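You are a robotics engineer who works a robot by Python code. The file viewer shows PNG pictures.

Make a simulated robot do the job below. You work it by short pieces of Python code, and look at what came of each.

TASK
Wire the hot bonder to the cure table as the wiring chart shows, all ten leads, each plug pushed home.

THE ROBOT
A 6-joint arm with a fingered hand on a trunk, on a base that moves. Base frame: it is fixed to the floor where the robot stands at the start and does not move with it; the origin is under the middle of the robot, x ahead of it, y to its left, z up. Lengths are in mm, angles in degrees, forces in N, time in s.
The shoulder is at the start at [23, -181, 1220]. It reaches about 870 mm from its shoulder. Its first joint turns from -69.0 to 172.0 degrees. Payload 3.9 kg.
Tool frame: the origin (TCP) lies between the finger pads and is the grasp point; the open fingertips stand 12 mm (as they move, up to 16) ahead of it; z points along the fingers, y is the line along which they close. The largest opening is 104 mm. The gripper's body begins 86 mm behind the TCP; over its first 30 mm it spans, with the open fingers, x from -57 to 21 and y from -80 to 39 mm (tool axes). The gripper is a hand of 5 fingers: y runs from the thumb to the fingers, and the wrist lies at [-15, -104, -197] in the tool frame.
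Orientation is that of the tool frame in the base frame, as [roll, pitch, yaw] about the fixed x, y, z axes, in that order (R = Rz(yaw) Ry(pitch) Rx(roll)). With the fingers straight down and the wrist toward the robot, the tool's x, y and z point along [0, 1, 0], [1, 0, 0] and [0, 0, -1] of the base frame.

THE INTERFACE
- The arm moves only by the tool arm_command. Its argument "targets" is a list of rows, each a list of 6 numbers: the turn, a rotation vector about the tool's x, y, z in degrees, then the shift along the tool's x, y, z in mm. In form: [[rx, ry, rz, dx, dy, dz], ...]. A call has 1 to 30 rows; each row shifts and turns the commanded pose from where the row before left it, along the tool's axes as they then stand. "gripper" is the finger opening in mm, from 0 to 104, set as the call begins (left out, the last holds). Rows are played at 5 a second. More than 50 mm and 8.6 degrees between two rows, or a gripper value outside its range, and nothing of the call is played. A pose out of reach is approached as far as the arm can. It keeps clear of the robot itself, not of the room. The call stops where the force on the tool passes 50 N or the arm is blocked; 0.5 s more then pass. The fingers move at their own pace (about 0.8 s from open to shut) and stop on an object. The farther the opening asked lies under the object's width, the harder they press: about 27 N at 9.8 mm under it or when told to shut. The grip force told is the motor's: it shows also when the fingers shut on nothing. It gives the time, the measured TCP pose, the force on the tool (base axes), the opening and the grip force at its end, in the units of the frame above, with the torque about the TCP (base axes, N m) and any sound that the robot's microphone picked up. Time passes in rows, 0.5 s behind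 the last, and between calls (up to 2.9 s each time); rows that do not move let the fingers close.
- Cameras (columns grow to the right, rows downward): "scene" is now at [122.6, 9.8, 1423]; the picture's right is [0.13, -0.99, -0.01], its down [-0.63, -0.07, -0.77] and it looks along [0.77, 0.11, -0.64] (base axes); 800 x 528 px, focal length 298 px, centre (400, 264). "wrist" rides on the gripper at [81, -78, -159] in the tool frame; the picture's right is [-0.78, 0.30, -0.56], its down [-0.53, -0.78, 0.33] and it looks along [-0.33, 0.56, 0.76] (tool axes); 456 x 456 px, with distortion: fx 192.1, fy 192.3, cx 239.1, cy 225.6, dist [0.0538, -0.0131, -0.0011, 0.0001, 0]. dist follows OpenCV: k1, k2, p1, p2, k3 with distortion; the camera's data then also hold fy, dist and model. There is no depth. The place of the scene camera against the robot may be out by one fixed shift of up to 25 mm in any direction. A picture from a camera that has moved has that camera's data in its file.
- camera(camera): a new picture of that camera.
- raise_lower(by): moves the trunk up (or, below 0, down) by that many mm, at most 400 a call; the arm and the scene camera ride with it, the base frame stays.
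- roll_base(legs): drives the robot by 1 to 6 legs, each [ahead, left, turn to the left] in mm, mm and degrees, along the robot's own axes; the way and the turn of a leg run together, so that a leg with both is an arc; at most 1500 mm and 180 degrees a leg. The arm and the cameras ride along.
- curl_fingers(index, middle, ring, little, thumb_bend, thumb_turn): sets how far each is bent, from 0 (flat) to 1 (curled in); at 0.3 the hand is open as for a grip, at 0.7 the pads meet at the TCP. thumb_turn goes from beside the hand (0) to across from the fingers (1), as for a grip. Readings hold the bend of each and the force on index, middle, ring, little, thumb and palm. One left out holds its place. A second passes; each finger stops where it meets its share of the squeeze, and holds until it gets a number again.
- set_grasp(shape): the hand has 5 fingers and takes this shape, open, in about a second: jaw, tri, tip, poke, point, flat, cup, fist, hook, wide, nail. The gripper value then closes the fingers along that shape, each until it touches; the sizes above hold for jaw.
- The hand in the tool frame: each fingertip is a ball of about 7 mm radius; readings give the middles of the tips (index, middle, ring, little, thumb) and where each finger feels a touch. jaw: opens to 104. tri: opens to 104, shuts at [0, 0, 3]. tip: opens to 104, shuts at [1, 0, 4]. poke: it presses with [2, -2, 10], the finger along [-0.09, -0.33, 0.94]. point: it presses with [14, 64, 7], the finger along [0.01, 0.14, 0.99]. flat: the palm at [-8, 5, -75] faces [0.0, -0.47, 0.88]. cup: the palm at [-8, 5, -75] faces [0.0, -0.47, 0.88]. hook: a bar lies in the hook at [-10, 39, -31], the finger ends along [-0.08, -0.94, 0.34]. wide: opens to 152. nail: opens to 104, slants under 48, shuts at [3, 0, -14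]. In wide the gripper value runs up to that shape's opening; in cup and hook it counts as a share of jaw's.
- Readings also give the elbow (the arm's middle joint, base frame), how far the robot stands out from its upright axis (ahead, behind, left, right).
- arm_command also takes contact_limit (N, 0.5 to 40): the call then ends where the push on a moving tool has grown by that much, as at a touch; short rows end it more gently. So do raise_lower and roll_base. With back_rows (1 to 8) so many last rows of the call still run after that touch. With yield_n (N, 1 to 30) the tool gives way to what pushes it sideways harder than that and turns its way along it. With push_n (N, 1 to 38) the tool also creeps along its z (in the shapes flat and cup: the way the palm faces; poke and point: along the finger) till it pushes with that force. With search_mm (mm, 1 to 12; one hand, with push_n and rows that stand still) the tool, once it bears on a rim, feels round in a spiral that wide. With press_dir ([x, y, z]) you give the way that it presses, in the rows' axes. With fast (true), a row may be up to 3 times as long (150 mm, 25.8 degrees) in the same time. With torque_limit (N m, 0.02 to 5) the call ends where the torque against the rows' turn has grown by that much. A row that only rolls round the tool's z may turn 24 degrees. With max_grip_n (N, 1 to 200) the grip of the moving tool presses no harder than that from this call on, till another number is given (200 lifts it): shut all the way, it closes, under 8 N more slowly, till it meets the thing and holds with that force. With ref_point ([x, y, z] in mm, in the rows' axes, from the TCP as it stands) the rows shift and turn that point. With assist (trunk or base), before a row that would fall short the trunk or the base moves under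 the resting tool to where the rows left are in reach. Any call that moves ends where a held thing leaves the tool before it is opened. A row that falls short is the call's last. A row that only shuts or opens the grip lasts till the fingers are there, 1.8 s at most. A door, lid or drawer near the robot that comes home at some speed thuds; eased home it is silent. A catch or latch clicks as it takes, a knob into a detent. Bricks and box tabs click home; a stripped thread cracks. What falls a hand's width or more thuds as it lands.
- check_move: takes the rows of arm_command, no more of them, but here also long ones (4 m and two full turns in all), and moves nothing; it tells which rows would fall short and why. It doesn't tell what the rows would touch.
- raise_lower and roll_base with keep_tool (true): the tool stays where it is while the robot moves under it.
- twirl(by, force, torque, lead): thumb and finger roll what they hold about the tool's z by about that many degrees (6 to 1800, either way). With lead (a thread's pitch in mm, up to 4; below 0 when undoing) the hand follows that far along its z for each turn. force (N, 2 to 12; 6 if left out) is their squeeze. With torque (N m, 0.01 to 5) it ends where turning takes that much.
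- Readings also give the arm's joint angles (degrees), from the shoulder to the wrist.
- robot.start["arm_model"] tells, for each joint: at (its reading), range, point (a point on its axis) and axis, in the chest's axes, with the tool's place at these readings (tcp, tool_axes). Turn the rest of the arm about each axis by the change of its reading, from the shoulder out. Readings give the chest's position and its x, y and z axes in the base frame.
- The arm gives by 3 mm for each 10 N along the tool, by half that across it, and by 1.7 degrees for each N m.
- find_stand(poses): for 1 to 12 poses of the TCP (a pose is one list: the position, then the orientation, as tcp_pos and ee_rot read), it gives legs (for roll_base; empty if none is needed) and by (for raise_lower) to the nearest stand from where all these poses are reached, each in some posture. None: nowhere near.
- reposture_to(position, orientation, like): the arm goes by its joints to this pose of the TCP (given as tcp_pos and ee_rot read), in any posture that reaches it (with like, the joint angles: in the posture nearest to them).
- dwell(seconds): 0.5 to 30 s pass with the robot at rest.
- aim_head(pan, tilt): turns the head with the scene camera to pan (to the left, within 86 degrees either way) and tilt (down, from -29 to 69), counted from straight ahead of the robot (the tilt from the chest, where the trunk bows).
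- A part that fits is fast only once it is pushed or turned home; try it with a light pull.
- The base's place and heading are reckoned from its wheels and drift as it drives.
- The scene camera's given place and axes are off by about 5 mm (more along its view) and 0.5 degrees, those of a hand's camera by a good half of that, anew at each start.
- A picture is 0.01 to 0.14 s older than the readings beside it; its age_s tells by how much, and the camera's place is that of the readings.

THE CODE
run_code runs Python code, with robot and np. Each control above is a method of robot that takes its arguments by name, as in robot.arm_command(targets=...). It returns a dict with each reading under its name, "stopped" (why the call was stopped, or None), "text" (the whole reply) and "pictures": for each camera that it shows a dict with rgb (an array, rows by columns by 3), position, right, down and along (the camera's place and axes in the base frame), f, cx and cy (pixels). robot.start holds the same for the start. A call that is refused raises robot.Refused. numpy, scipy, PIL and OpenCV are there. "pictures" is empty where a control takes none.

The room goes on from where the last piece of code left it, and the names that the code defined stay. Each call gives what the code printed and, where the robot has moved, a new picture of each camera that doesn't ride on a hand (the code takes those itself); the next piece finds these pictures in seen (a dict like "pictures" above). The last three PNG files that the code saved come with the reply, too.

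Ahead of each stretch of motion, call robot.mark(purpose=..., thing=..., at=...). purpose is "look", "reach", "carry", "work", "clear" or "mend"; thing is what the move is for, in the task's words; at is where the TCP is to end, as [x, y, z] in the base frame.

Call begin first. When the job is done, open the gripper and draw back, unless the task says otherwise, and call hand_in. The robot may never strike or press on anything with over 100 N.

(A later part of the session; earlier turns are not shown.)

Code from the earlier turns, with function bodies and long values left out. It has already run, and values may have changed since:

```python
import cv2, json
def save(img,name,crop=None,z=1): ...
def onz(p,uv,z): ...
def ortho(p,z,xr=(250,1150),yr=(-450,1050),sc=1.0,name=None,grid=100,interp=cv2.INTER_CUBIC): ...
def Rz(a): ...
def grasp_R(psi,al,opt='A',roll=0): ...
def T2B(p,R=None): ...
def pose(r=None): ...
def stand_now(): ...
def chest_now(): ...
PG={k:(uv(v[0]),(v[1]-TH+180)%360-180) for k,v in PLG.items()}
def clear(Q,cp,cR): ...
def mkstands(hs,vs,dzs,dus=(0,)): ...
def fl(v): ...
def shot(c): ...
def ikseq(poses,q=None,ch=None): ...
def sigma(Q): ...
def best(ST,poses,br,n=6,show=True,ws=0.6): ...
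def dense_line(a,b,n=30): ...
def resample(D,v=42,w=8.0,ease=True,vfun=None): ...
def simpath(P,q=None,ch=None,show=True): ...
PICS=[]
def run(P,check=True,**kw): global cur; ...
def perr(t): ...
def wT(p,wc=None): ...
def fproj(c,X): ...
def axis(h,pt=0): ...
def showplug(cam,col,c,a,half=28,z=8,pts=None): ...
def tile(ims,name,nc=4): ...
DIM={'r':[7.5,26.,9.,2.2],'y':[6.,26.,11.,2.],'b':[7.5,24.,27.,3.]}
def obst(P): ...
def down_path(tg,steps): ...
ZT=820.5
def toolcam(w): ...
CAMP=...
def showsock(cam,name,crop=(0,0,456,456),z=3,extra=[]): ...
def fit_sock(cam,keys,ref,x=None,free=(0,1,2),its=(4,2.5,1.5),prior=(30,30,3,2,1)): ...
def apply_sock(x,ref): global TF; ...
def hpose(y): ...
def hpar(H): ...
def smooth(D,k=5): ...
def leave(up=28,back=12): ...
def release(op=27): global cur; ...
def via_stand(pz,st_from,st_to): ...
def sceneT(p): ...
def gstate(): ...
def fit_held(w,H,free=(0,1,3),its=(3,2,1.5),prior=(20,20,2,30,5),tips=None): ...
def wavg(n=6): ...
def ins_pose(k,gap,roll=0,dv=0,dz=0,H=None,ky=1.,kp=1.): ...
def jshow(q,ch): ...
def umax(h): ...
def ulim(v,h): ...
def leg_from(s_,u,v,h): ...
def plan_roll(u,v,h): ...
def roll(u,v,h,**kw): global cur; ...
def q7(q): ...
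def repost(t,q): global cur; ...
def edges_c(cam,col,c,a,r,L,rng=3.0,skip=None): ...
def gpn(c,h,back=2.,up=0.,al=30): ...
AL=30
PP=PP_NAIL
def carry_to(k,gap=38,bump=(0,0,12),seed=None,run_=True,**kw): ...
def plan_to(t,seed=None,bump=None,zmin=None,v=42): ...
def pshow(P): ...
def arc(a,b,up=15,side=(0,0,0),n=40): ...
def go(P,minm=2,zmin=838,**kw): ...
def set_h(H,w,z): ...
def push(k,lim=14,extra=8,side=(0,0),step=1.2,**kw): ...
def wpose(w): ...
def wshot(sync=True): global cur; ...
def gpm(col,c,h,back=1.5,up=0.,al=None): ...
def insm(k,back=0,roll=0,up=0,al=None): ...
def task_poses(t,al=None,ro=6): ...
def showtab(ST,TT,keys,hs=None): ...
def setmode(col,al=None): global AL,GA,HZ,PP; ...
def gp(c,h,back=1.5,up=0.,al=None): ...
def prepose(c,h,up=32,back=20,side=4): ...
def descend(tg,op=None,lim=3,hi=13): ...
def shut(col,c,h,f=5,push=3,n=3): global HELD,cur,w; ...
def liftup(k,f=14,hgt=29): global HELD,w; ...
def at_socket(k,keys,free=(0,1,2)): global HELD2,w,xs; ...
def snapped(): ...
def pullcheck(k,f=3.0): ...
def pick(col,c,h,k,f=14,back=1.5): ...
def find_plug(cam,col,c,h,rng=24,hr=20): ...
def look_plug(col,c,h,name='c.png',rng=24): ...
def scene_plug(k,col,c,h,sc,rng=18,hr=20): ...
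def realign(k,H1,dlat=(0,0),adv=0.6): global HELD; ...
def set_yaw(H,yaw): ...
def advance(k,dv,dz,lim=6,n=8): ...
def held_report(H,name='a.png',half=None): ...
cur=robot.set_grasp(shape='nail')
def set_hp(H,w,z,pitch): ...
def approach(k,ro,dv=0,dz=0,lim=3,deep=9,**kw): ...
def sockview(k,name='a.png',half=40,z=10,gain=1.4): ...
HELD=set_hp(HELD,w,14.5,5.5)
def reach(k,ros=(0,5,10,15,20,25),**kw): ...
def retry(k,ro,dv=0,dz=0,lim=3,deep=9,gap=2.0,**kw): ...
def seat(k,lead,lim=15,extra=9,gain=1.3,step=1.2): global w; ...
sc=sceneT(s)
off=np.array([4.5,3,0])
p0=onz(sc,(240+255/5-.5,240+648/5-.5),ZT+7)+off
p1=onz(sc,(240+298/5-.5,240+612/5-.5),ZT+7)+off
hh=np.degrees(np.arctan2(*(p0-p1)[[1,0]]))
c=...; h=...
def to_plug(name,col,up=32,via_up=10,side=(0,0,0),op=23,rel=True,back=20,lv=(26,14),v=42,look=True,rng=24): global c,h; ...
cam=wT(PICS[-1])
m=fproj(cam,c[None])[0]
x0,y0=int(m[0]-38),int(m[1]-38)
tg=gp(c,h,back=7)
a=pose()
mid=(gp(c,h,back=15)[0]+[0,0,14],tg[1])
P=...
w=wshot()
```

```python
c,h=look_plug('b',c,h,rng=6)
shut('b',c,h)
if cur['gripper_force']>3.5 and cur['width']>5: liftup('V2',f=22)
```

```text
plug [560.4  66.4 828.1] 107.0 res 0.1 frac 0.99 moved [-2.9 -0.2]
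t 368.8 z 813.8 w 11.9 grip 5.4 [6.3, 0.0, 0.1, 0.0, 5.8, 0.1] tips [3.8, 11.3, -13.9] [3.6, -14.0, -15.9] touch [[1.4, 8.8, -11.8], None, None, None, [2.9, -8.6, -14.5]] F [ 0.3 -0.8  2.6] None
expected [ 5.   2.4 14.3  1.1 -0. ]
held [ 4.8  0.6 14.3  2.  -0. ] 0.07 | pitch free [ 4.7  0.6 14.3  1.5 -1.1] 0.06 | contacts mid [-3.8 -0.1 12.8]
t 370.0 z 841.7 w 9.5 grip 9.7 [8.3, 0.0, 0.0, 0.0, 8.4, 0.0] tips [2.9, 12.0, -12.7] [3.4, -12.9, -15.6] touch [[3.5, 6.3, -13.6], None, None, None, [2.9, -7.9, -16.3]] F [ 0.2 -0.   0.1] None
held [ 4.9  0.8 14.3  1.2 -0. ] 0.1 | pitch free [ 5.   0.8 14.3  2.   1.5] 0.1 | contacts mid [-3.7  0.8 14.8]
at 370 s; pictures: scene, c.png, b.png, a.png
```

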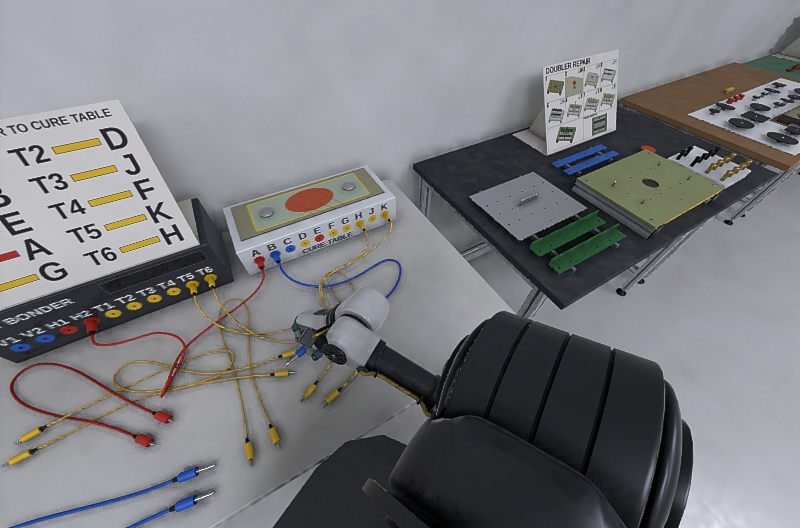

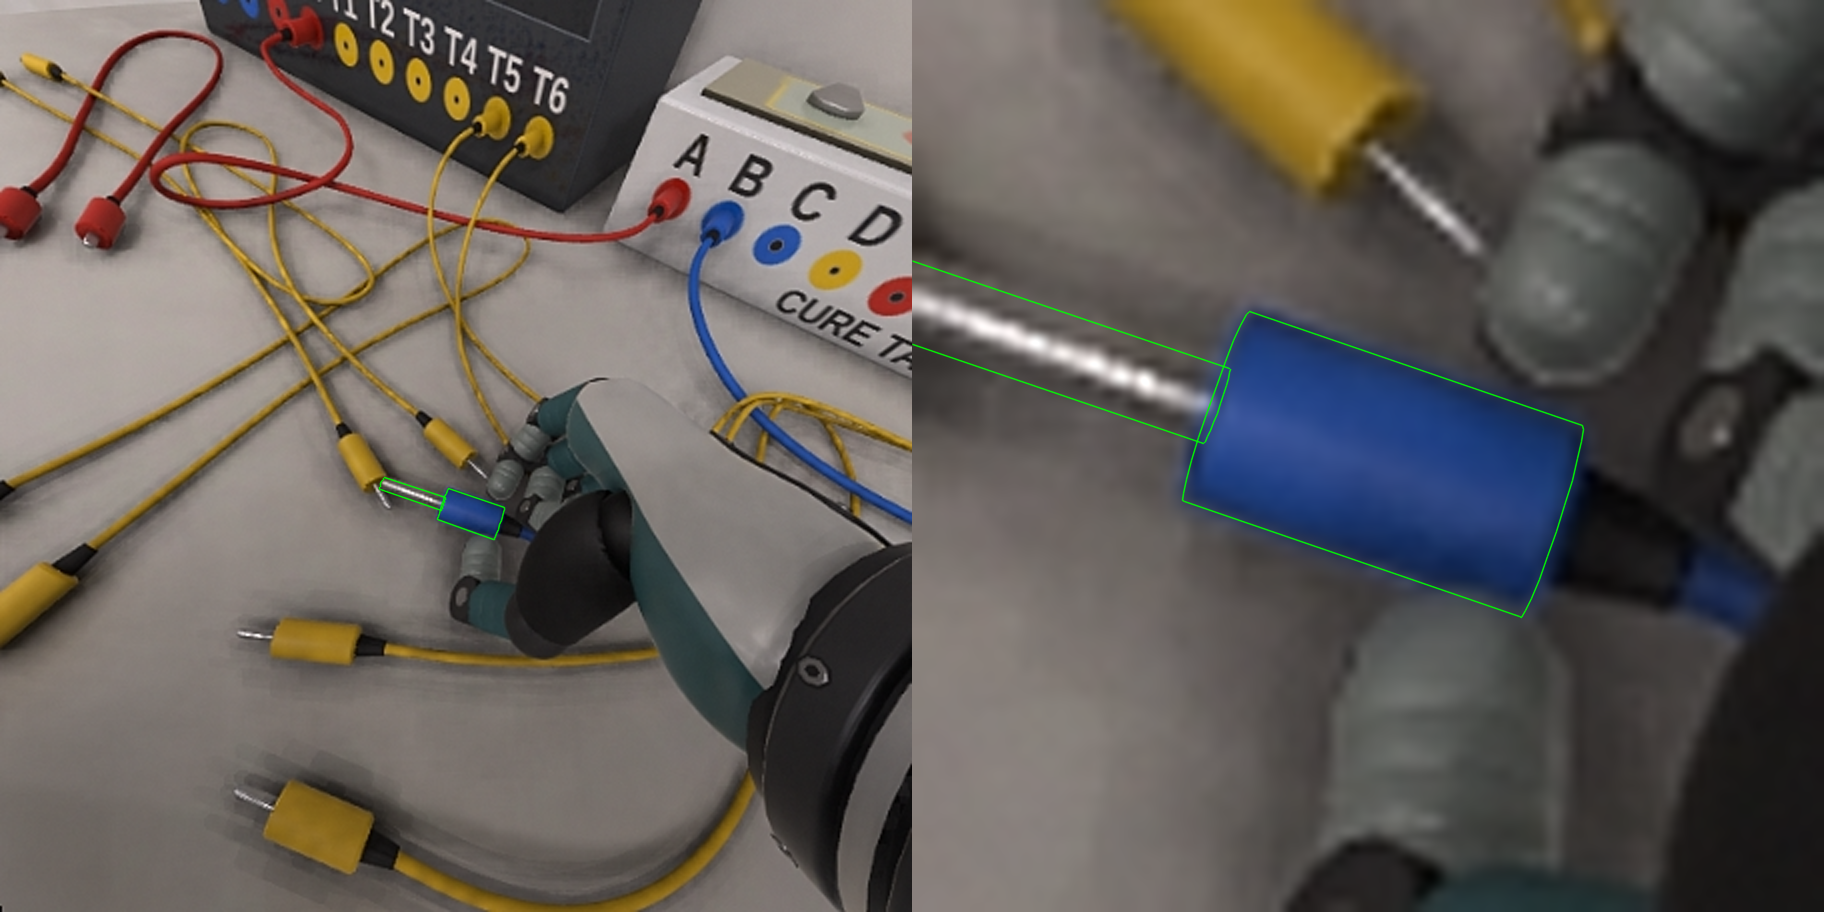

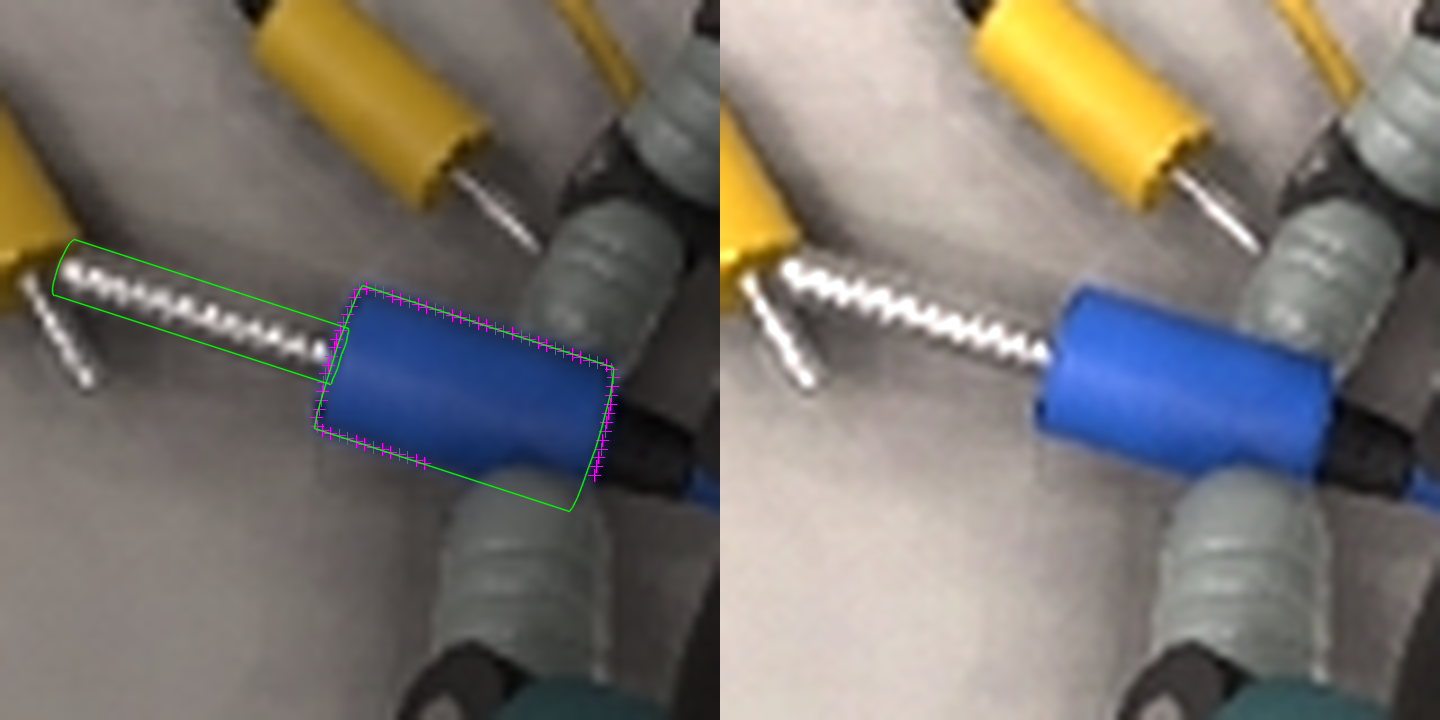

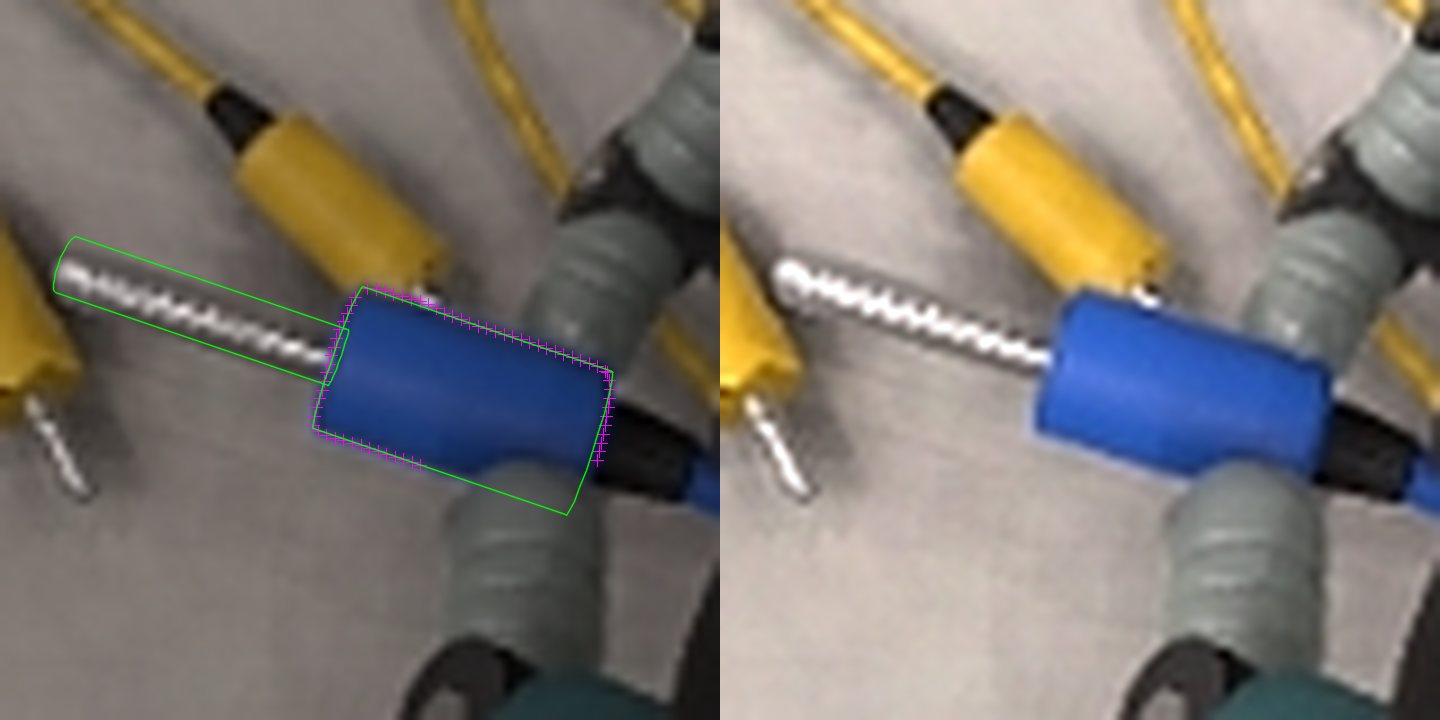

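```python
ST=mkstands((28,32,36,40,44),range(460,700,20),(60,70,85))
poses=[ins_pose('V2',35,6),ins_pose('V2',-38,6),gpm('y',*PG['ya1']),gpm('y',*PG['ya2']),insm('T2',-9,4),insm('T2',50,4)]
r_=best(ST,poses,'N',8,ws=.5)
r_=best([s_ for s_ in ST if s_[1]<=540 and s_[3]==70],poses,'N',4,ws=.5)
```

```text
[96.0, 660.0, 36.0, 70.0] m [24, 23, 43, 37, 29, 35] cl [78, 17, 41, 41, 16, 67] sg [95, 60, 60, 72, 63, 81] [[22, 17, 70, -23, -91, 130], [39, 18, 43, -25, -78, 131], [-18, 43, 101, 35, -34, 50], [-23, 38, 107, 19, -37, 64], [27, 34, 49, -11, -70, 126], [10, 38, 72, -5, -80, 131]]
[100.0, 620.0, 36.0, 60.0] m [22, 23, 40, 34, 34, 30] cl [78, 17, 41, 41, 16, 67] sg [97, 61, 73, 84, 71, 86] [[26, 12, 69, -28, -93, 130], [41, 14, 43, -28, -81, 132], [-14, 37, 104, 29, -42, 50], [-18, 30, 110, 16, -45, 59], [27, 31, 54, -14, -75, 126], [12, 33, 75, -9, -85, 131]]
[97.0, 640.0, 40.0, 70.0] m [21, 28, 42, 36, 35, 32] cl [78, 17, 41, 41, 16, 67] sg [95, 66, 57, 70, 68, 76] [[20, 19, 73, -21, -94, 133], [35, 20, 48, -22, -82, 133], [-23, 45, 102, 28, -31, 61], [-27, 39, 108, 12, -35, 74], [20, 38, 55, -7, -74, 129], [4, 41, 77, -1, -83, 137]]
[95.0, 680.0, 36.0, 70.0] m [24, 25, 44, 37, 28, 37] cl [78, 17, 41, 41, 16, 67] sg [95, 63, 53, 64, 61, 79] [[21, 19, 72, -21, -91, 130], [37, 20, 45, -23, -78, 130], [-21, 47, 100, 37, -31, 52], [-26, 42, 107, 20, -33, 67], [26, 36, 48, -9, -68, 125], [8, 40, 72, -2, -78, 132]]
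[96.0, 660.0, 36.0, 60.0] m [22, 26, 41, 35, 32, 33] cl [78, 17, 41, 41, 16, 67] sg [96, 65, 60, 73, 66, 80] [[23, 17, 72, -23, -93, 130], [38, 18, 46, -25, -80, 130], [-19, 45, 103, 34, -34, 53], [-24, 40, 109, 19, -37, 66], [26, 35, 52, -10, -72, 125], [9, 39, 74, -4, -82, 131]]
[95.0, 680.0, 36.0, 60.0] m [23, 28, 42, 36, 31, 35] cl [78, 17, 41, 41, 16, 67] sg [96, 67, 52, 63, 64, 77] [[21, 20, 74, -20, -92, 129], [37, 20, 48, -23, -80, 129], [-22, 49, 102, 36, -30, 55], [-28, 44, 108, 19, -33, 71], [25, 37, 51, -8, -70, 124], [7, 41, 74, -1, -80, 132]]
[97.0, 640.0, 40.0, 85.0] m [24, 23, 44, 39, 31, 35] cl [78, 17, 41, 41, 16, 67] sg [94, 59, 57, 69, 64, 79] [[20, 19, 70, -21, -91, 134], [36, 20, 43, -23, -78, 134], [-21, 42, 100, 29, -31, 57], [-25, 36, 105, 13, -34, 70], [22, 36, 51, -8, -71, 130], [5, 39, 73, -3, -80, 137]]
[100.0, 620.0, 40.0, 85.0] m [24, 21, 44, 38, 32, 33] cl [78, 17, 41, 41, 16, 67] sg [94, 58, 63, 76, 67, 82] [[22, 16, 69, -24, -91, 135], [38, 18, 41, -25, -79, 135], [-19, 38, 100, 27, -34, 55], [-22, 32, 106, 12, -38, 66], [22, 34, 52, -10, -72, 131], [6, 37, 74, -5, -82, 137]]
[120.0, 540.0, 40.0, 70.0] m [20, 20, 39, 35, 33, 24] cl [78, 17, 41, 41, 16, 67] sg [95, 58, 84, 89, 80, 91] [[27, 7, 66, -33, -95, 136], [42, 10, 40, -32, -84, 139], [-11, 24, 105, 17, -47, 52], [-14, 16, 109, 5, -50, 57], [23, 27, 61, -17, -82, 132], [11, 27, 79, -15, -91, 135]]
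[119.0, 520.0, 44.0, 70.0] m [18, 22, 39, 34, 30, 22] cl [78, 17, 41, 41, 16, 67] sg [95, 60, 85, 89, 80, 87] [[26, 9, 67, -31, -97, 138], [40, 13, 42, -29, -86, 140], [-13, 26, 105, 13, -46, 58], [-15, 17, 110, 1, -50, 63], [20, 30, 64, -14, -85, 135], [8, 30, 82, -12, -93, 139]]
[119.0, 540.0, 44.0, 70.0] m [17, 27, 38, 33, 30, 22] cl [78, 17, 41, 41, 16, 67] sg [97, 66, 82, 88, 80, 84] [[24, 11, 70, -29, -98, 137], [37, 15, 47, -27, -87, 138], [-16, 30, 106, 15, -43, 61], [-18, 21, 111, 3, -48, 66], [18, 33, 65, -11, -85, 135], [5, 33, 83, -8, -93, 140]]
[119.0, 500.0, 44.0, 70.0] m [19, 17, 40, 36, 30, 21] cl [78, 17, 41, 41, 16, 67] sg [91, 52, 87, 89, 80, 90] [[29, 7, 64, -32, -96, 139], [44, 11, 37, -31, -84, 142], [-10, 22, 104, 12, -48, 56], [-12, 13, 108, 0, -51, 61], [22, 28, 62, -16, -85, 135], [11, 27, 80, -15, -94, 138]]
at 370 s; pictures: none, as the robot has not moved
```

```python
def hover(X,hd,ro=0):
    R=grasp_R(hd,AL,'A',ro);return (np.array(X,float)-R@PP,R)
st1=(ulim(570,36)-3,570,36,70);t0=hover((690,-5,912),55);t1=via_stand(t0,st1,stand_now());print(st1,t1[0]+t1[1]@PP)
P=resample(arc(pose(),t0,14));pshow(P)
assert go(P,gripper=0,max_grip_n=22);gstate()
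if cur['gripper_force']>9:
    roll(*st1[:3]);gstate();p,R=pose();print(p+R@PP)
    HELD2,w=held_report(HELD);cam=wT(w);showsock(cam,'b.png',z=2)
```

```text
(np.float64(110.57465335406522), 570, 36, 70) [677.2 588.9 912. ]
[[577, 54, 864], [595, 44, 878], [614, 34, 891], [633, 24, 900], [652, 14, 906], [671, 5, 910], [684, -2, 911], [690, -5, 912]]
{'n': 8, 'err': np.float64(0.0), 'margin': [51.0, 33.0, 22.0, 142.0, 42.0, 100.0], 'clear': 80, 'sigma': 77, 'step': 9, 'zmin': 850, 'qend': [1.0, 10.0, 111.0, -13.0, -73.0, 72.0]}
t 372.8 z 899.8 w 9.6 grip 10.0 [8.3, 0.1, 0.0, 0.0, 8.4, 0.0] tips [3.8, 11.5, -13.9] [3.4, -12.9, -15.6] touch [[2.9, 7.2, -13.4], None, None, None, [2.4, -7.9, -15.9]] F [-0.3 -1.   0.6] None
legs [[104.294, 219.413, 5.507], [124.87, 208.391, 5.507]] excess -0.3 clear 92
stand [111. 580.  37.  70.]
t 376.9 z 899.5 w 9.6 grip 9.7 [8.5, 0.1, 0.0, 0.0, 8.4, 0.1] tips [3.8, 11.5, -13.9] [3.4, -12.9, -15.6] touch [[2.8, 6.6, -13.7], None, None, None, [3.6, -8.5, -16.2]] F [ 0.4 -0.5  0.4] None
[676.24 598.25 913.82]
held [ 4.5  0.6 14.3  1.2  0. ] 0.16 | pitch free [ 4.7  0.6 14.3  1.9  1.4] 0.14 | contacts mid [-3.7  1.  14.8]
at 377 s; pictures: scene, a.png, b.png
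```

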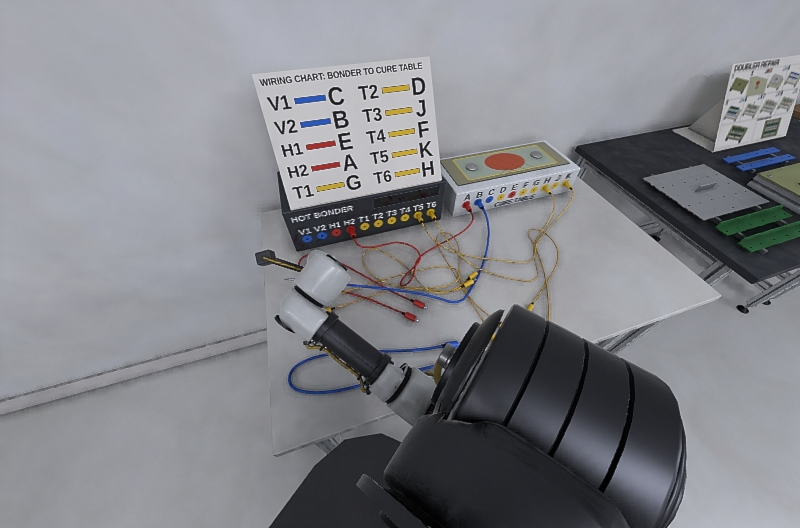

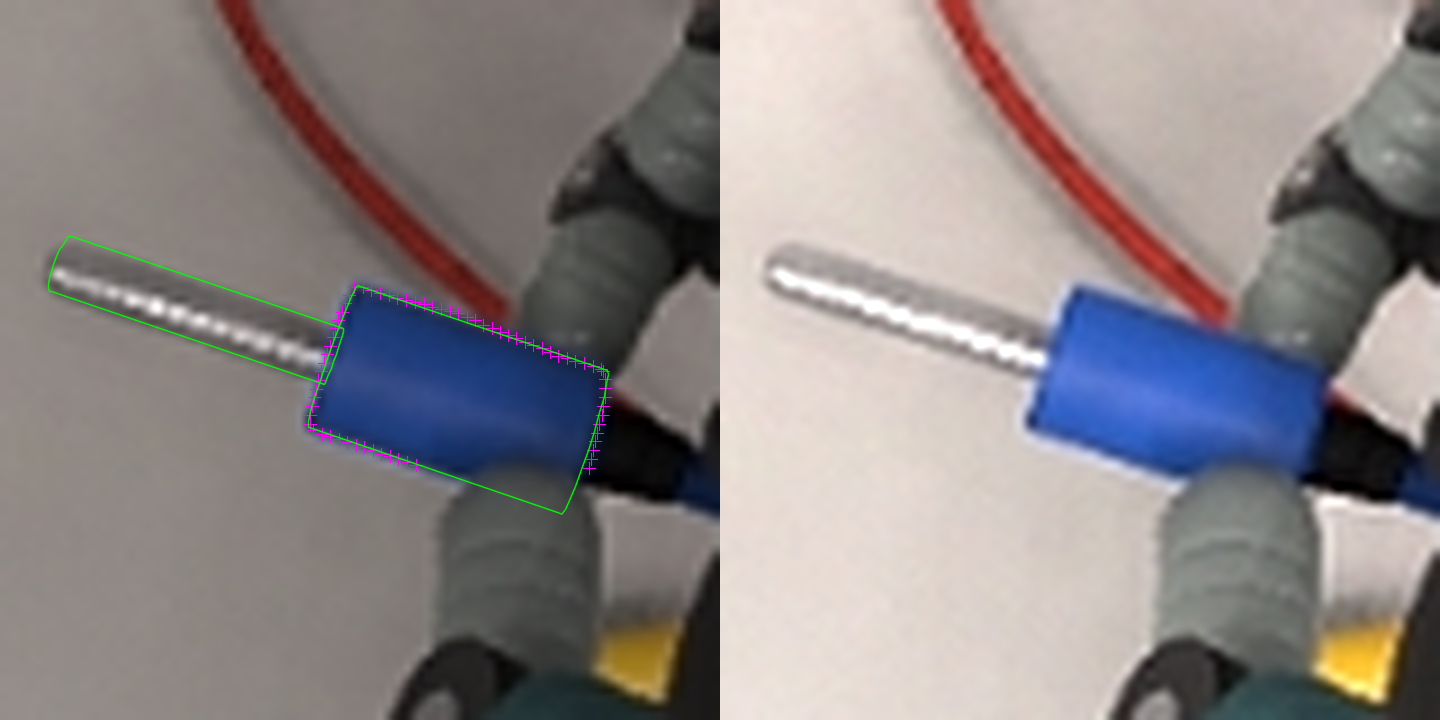

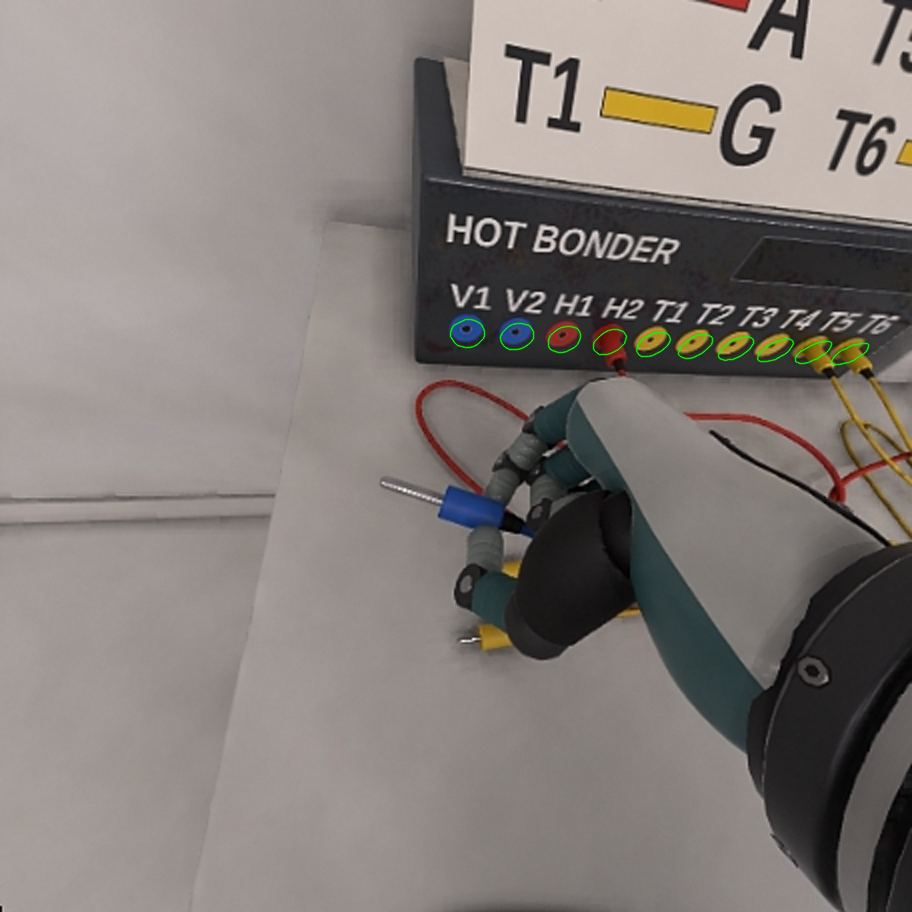

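```python
xs,n,e=fit_sock(wT(w),['V1','V2','H1','T1','T2','T3','T4'],'H1',its=(8,4,2.5,1.5));print(xs,n,e);apply_sock(xs,'H1');print(np.round(stand_now()))
s=shot('scene');sc=sceneT(s);save(s['rgb'],'a.png',(340,190,600,350),6)
ortho(sc,ZT+5,(380,900),(-400,700),1.5,'b.png');
```

```text
[ 6.18 -0.02  0.05  0.    0.  ] {'V1': 48, 'V2': 47, 'H1': 46, 'T1': 45, 'T2': 44, 'T3': 45, 'T4': 45} 0.08413983971882999
[105. 581.  37.  70.]
at 377 s; pictures: a.png, b.png
```

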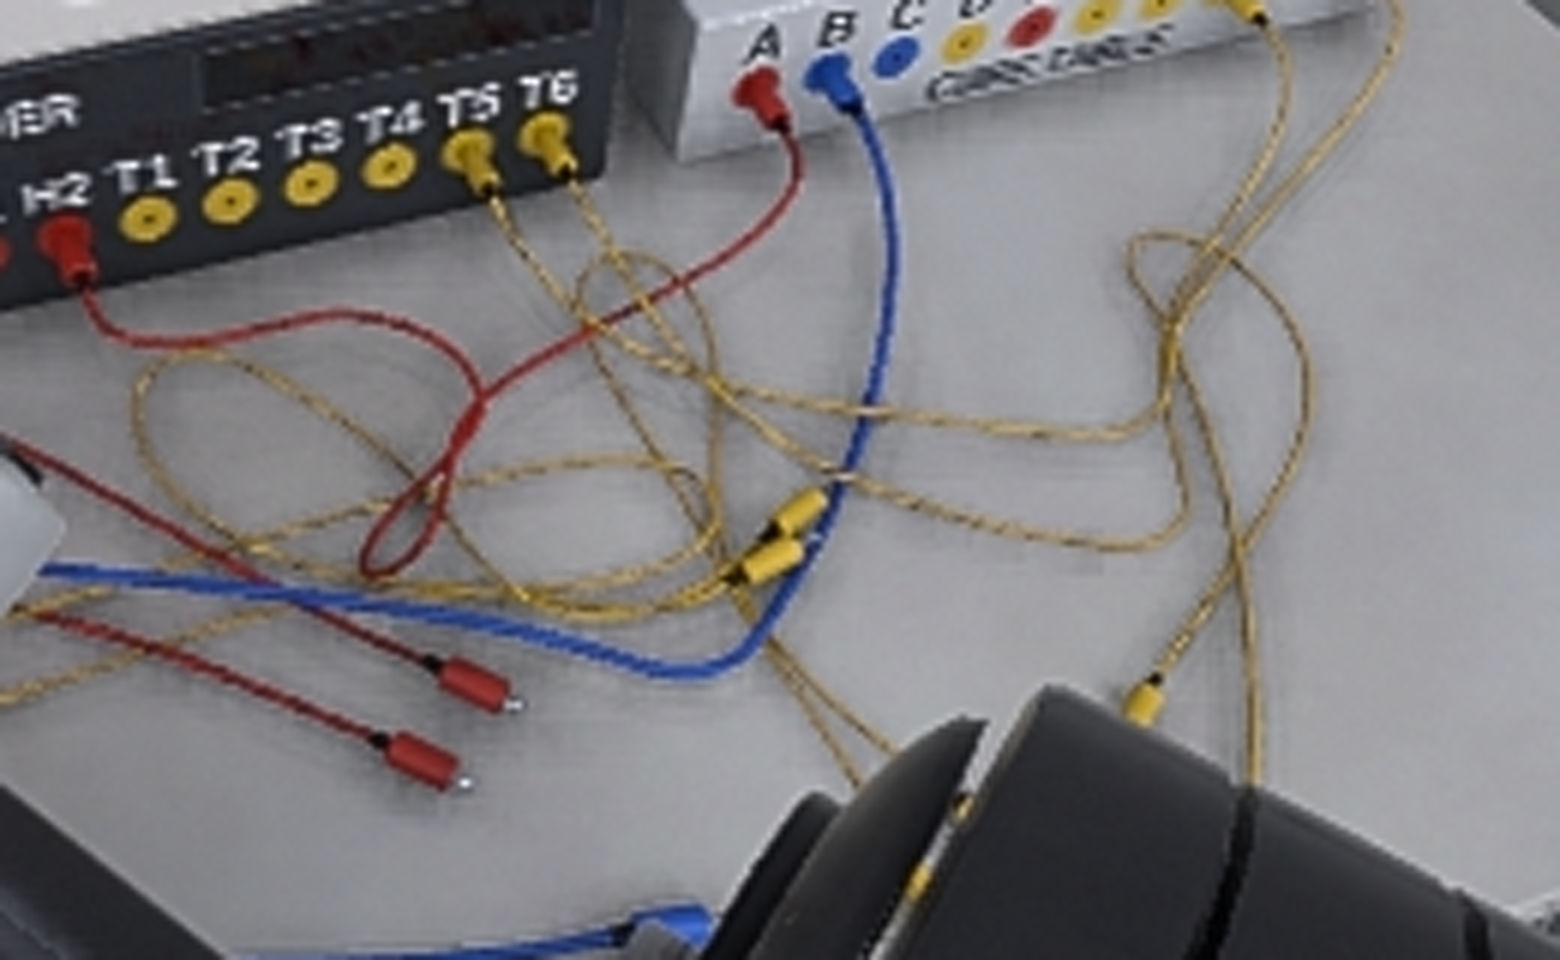

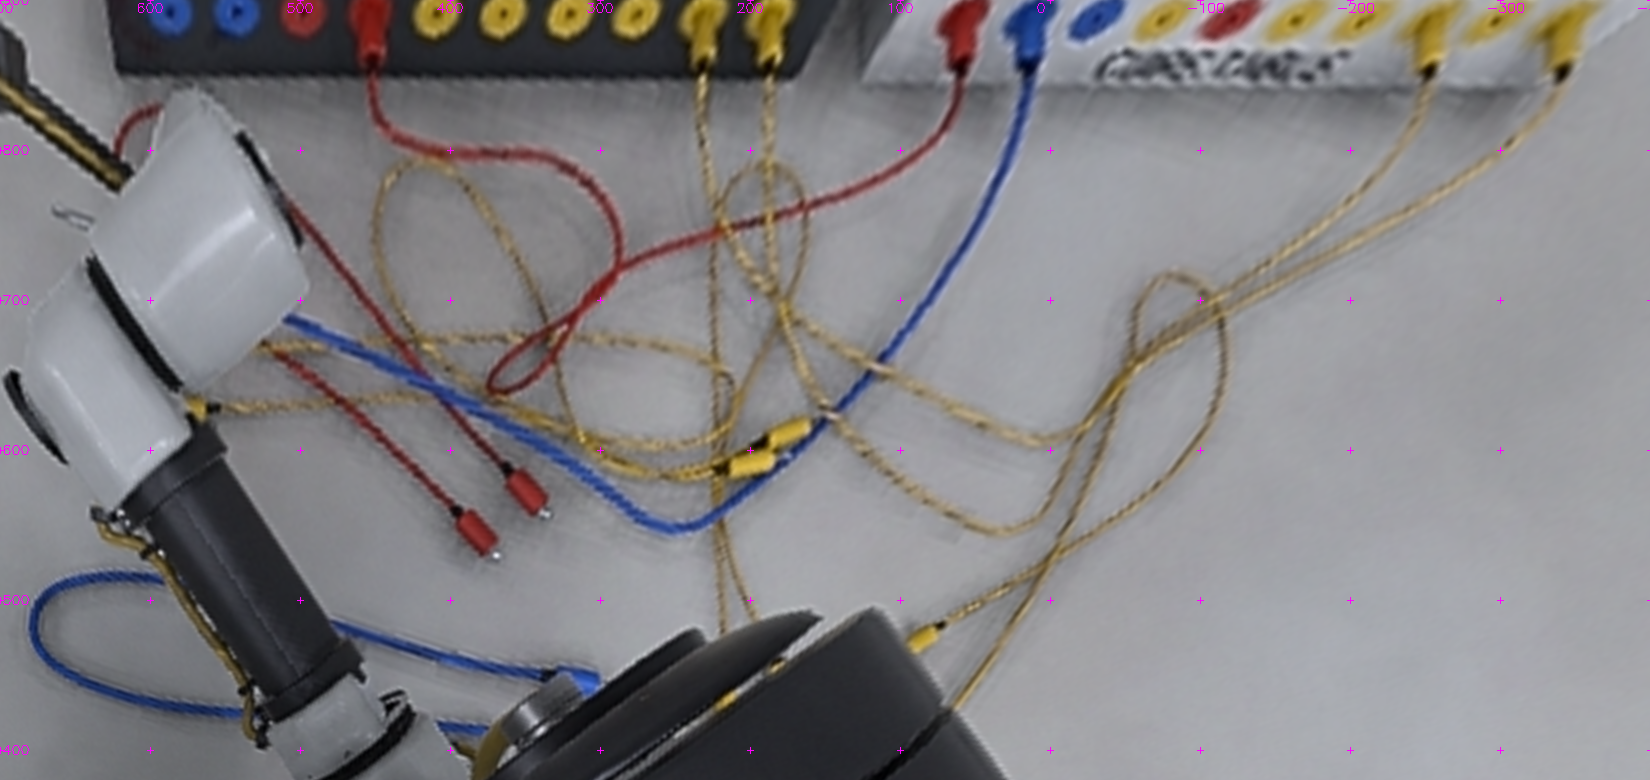

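```python
HELD=set_hp(HELD2,w,14.3,1.5);ROLL=6;reach('V2',(0,6,12))
t=ins_pose('V2',32,ROLL);P=resample(arc(pose(),t,10),v=34);pshow(P)
assert go(P,gripper=0,max_grip_n=22)
gstate();at_socket('V2',['V1','V2','H1','T1','T2'])
def pitchfits(w,H,z=None):
    out=[]
    for p0 in (-5,1,7):
        y=hpar(H);y[4]=p0
        if z: y[2]=z
        G=dict(H);G['c'],G['a']=hpose(y);G,y,e,_=fit_held(w,G,its=(3,2));G,y,e,E=fit_held(w,G,free=(0,1,3,4),prior=(20,20,2,30,60),its=(2,1.5,1.5));out.append((y.round(1).tolist(),round(e,2)))
    print(out)
pitchfits(w,HELD2)
```

```text
held [ 4.7  0.6 14.3  2.1  1.5]
0 [53.0, 10.0, 17.0, -39.0, -75.0, 141.0] m 15.0 E [0. 0. 0.] cl [46. 20. 13.] sg [64. 36. 21.]
6 [48.0, 11.0, 29.0, -31.0, -78.0, 137.0] m 27.0 E [0. 0. 0.] cl [47. 20. 12.] sg [73. 49. 40.]
12 [45.0, 13.0, 37.0, -24.0, -79.0, 135.0] m 27.0 E [0. 0. 0.] cl [50. 22. 15.] sg [81. 60. 52.]
[[676, 593, 913], [686, 587, 911], [697, 582, 908], [708, 576, 905], [719, 570, 901], [730, 564, 895], [740, 559, 889], [751, 553, 881], [762, 547, 873], [770, 544, 868], [773, 542, 865]]
{'n': 11, 'err': np.float64(0.0), 'margin': [68.0, 30.0, 34.0, 133.0, 23.0, 39.0], 'clear': 72, 'sigma': 88, 'step': 7, 'zmin': 851, 'qend': [30.0, 9.0, 61.0, -31.0, -92.0, 133.0]}
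t 379.4 z 850.6 w 10.3 grip 9.4 [8.9, 0.0, 0.0, 0.1, 8.6, 0.0] tips [4.0, 11.7, -13.8] [2.7, -13.6, -16.4] touch [[3.3, 7.2, -13.6], None, None, None, [3.8, -8.8, -15.8]] F [-0.2 -0.8 -0.1] None
held [ 5.3  1.3 14.3  6.6  1.5] 0.17 | pitch free [ 5.   1.3 14.3  9.   6. ] 0.14 | contacts mid [-3.3  0.8 14.8]
sock [-1.61  2.82  0.13  0.    0.  ] {'V1': 87, 'V2': 70, 'H1': 61, 'T1': 52, 'T2': 49} 0.08
[([5.0, 1.3, 14.3, 9.1, 6.0], 0.14), ([5.0, 1.3, 14.3, 9.0, 6.0], 0.14), ([5.0, 1.3, 14.3, 9.1, 6.0], 0.14)]
at 379 s; pictures: scene, a.png, b.png
```

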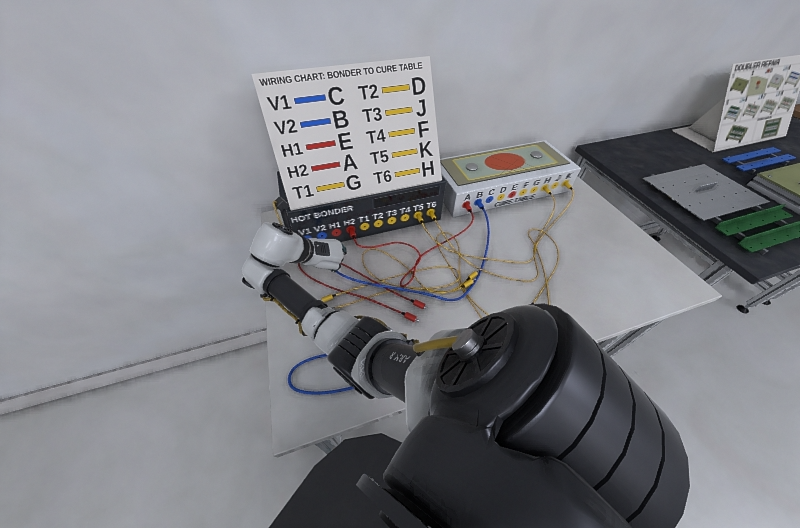

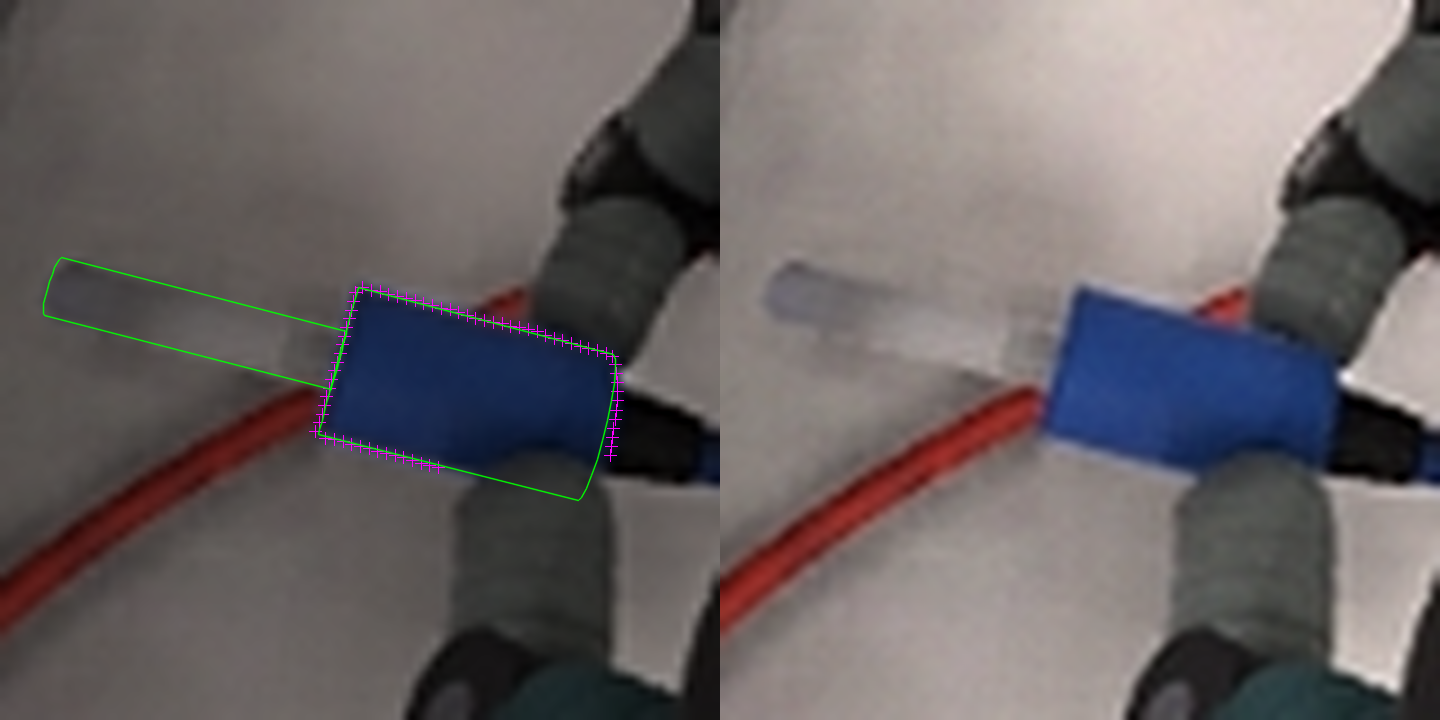

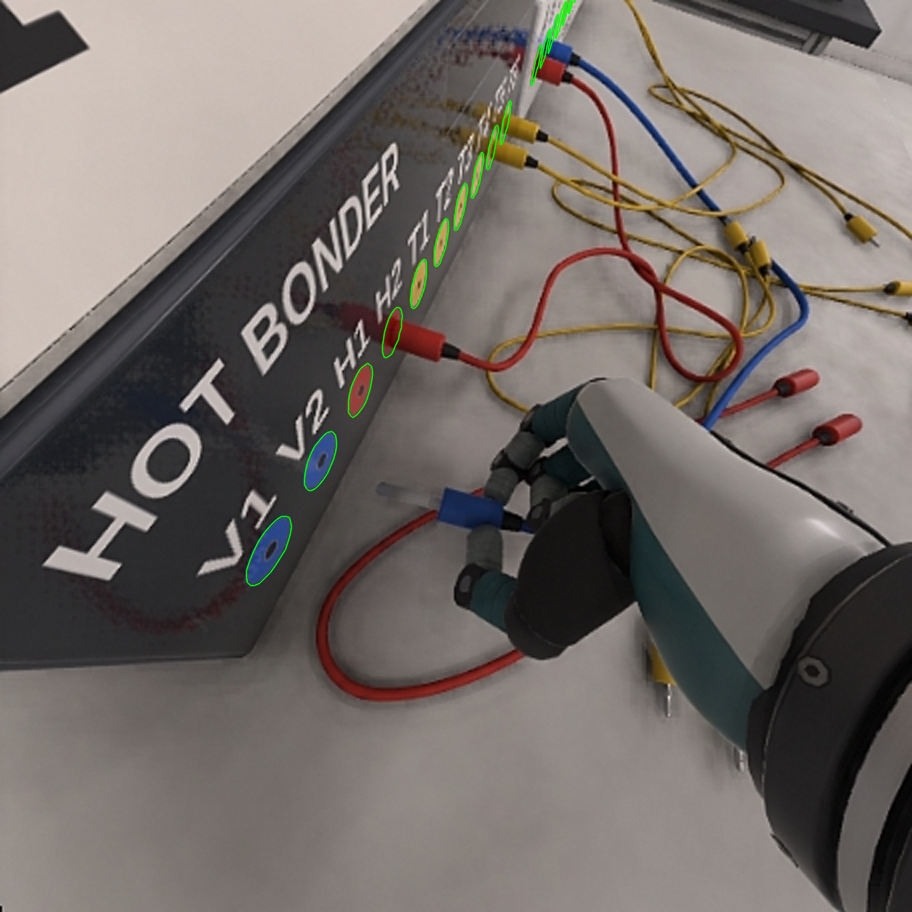

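```python
def strip(p_,H,pitch=0,z=None,sc_=16):
    y=hpar(H);y[4]=pitch
    G=dict(H);G['c'],G['a']=hpose(y);G,y,e,_=fit_held(p_,G,its=(4,2.5,1.5));tc=toolcam(p_)
    a=G['a'];vw=G['c']-tc['position'];n=np.cross(vw,a);n/=np.linalg.norm(n);s_=np.arange(50,-24,-1/sc_);t_=np.arange(-11,11,1/sc_)
    X=G['c']+s_[None,:,None]*a+t_[:,None,None]*n;uv_=fproj(tc,X.reshape(-1,3)).reshape(len(t_),len(s_),2).astype(np.float32)
    im=cv2.remap(p_['rgb'],uv_[...,0],uv_[...,1],cv2.INTER_LANCZOS4).astype(float);im=np.clip(im*190/np.percentile(im,85),0,255).astype(np.uint8).copy()
    r,L,pl,_=DIM[H['col']]
    for x_ in (L/2+pl,L/2,-L/2): cv2.line(im,(int((50-x_)*sc_),0),(int((50-x_)*sc_),60),(0,255,0),1);cv2.line(im,(int((50-x_)*sc_),im.shape[0]-60),(int((50-x_)*sc_),im.shape[0]),(0,255,0),1)
    return im
pp=[p_ for p_ in PICS if p_['r']['t']>368.5];print([p_['r']['t'] for p_ in pp])
tile([strip(p_,HELD2) for p_ in pp],'a.png',1)
```

```text
[368.8, 370.0, 376.9, 379.4]
at 379 s; pictures: a.png
```

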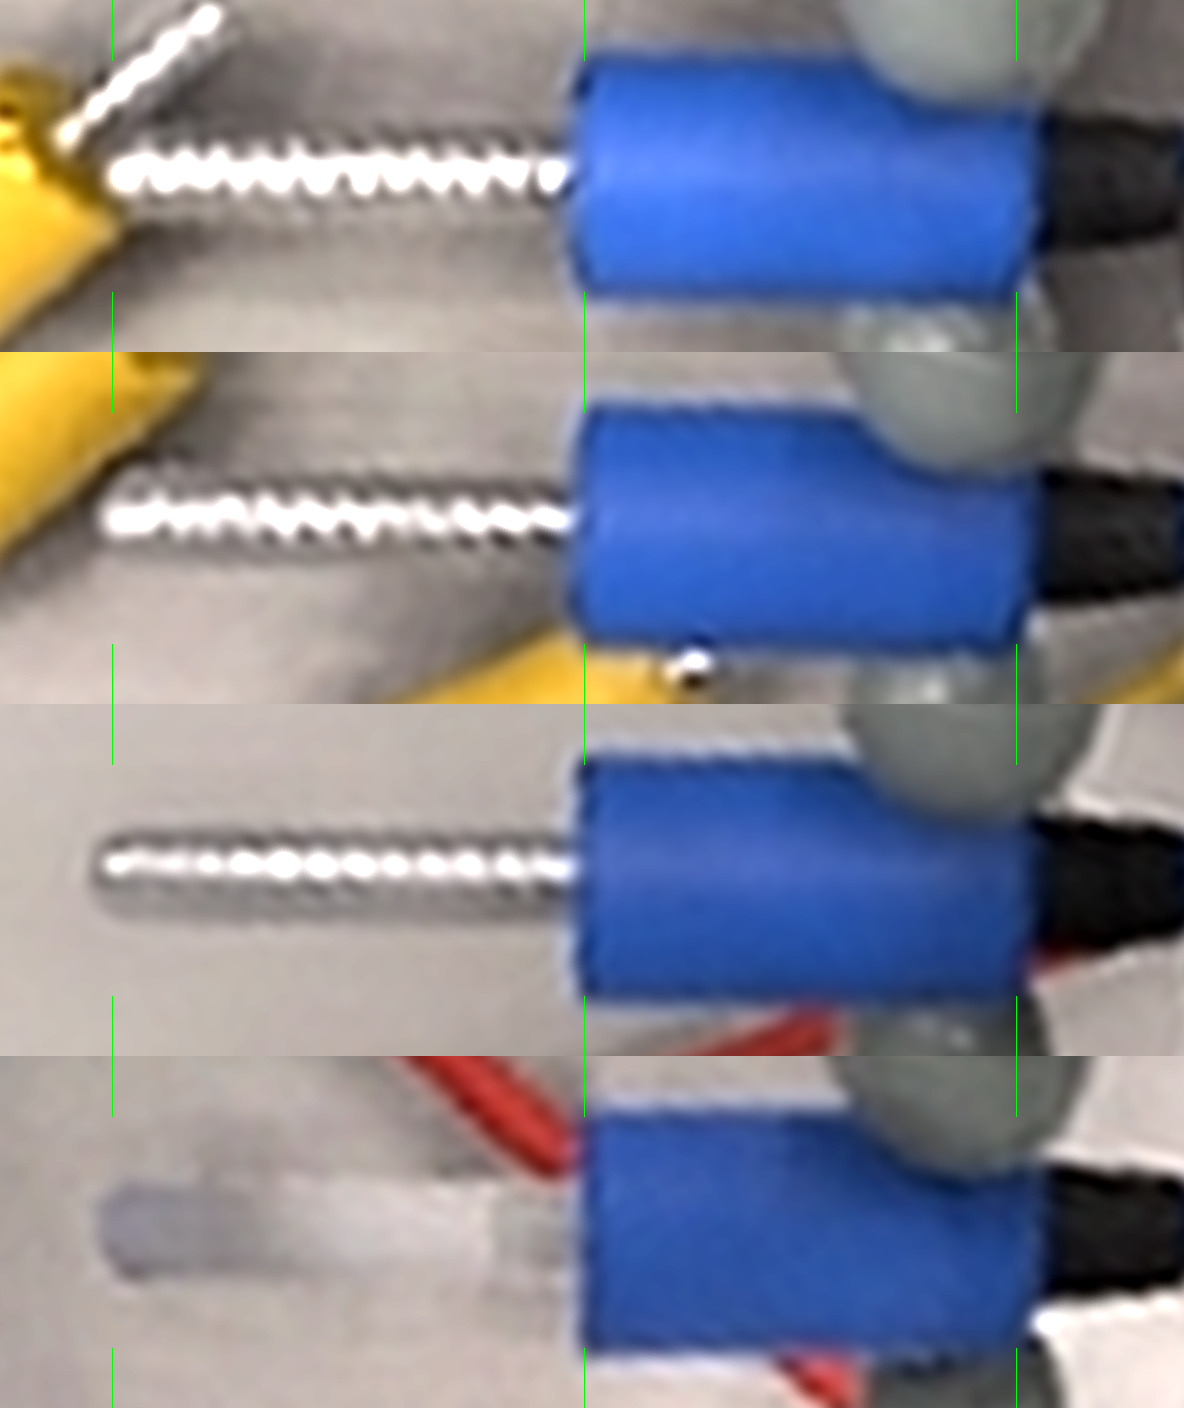

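```python
HELD=set_hp(HELD2,w,14.3,4.5)
reach('V2',(6,12,18));reach('V2',(6,12,18),ky=0.6,kp=0.7)
for kw in (dict(),dict(ky=.6,kp=.7)):
    p,R=ins_pose('V2',-30,14,**kw);X=p+R@CAMP;print(X.round(),obst(X[None]))
```

```text
held [ 5.1  1.3 14.3  8.2  4.5]
6 [60.0, 11.0, 6.0, -32.0, -74.0, 144.0] m 4.0 E [0.  0.  3.9] cl [31.  4. -3.] sg [60. 25.  2.]
12 [52.0, 12.0, 24.0, -24.0, -80.0, 138.0] m 22.0 E [0. 0. 0.] cl [34.  7. -1.] sg [69. 42. 29.]
18 [48.0, 14.0, 34.0, -17.0, -82.0, 136.0] m 23.0 E [0. 0. 0.] cl [36.  8.  1.] sg [76. 53. 43.]
6 [51.0, 11.0, 23.0, -31.0, -78.0, 139.0] m 21.0 E [0. 0. 0.] cl [38. 11.  3.] sg [68. 42. 30.]
12 [47.0, 12.0, 33.0, -24.0, -80.0, 136.0] m 25.0 E [0. 0. 0.] cl [41. 14.  6.] sg [76. 53. 44.]
18 [44.0, 14.0, 40.0, -17.0, -81.0, 134.0] m 25.0 E [0. 0. 0.] cl [43. 16.  8.] sg [83. 62. 54.]
[ 865.  577. 1042.] [35.05]
[ 857.  575. 1041.] [41.72]
at 379 s; pictures: none, as the robot has not moved
```

```python
ROLL=14;approach('V2',ROLL,dz=0.5,deep=16,lim=3.5);gstate();w=sockview('V2',gain=1.7)
```

```text
STOP stopped in row 15: the force on the tool changed by as much as was asked; the commanded pose now lies on the row's line, as far along as the tool got
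tip-socket [ 9.9  0.2 -1. ] F [-1.8 -0.3  0.1] w 9.7 touch [[3.0, 6.7, -13.9], [5.4, -8.5, -13.5]] ["stopped in row 15: the force on the tool changed by as much as was asked; the commanded pose now lies on the row's line, as far along as the tool got"]
t 383.2 z 850.0 w 9.7 grip 22.8 [17.7, 0.1, 0.0, 0.1, 17.9, 0.1] tips [4.0, 11.7, -13.8] [3.4, -12.9, -15.8] touch [[3.0, 6.7, -13.9], None, None, None, [5.4, -8.5, -13.5]] F [-1.8 -0.3  0.1] stopped in row 15: the force on the tool changed by as much as was asked; the commanded pose now lies on the row's line, as far along as the tool got
tip-socket (picture) [ 9.5 -1.2  0.5]
at 383 s; pictures: scene, a.png
```

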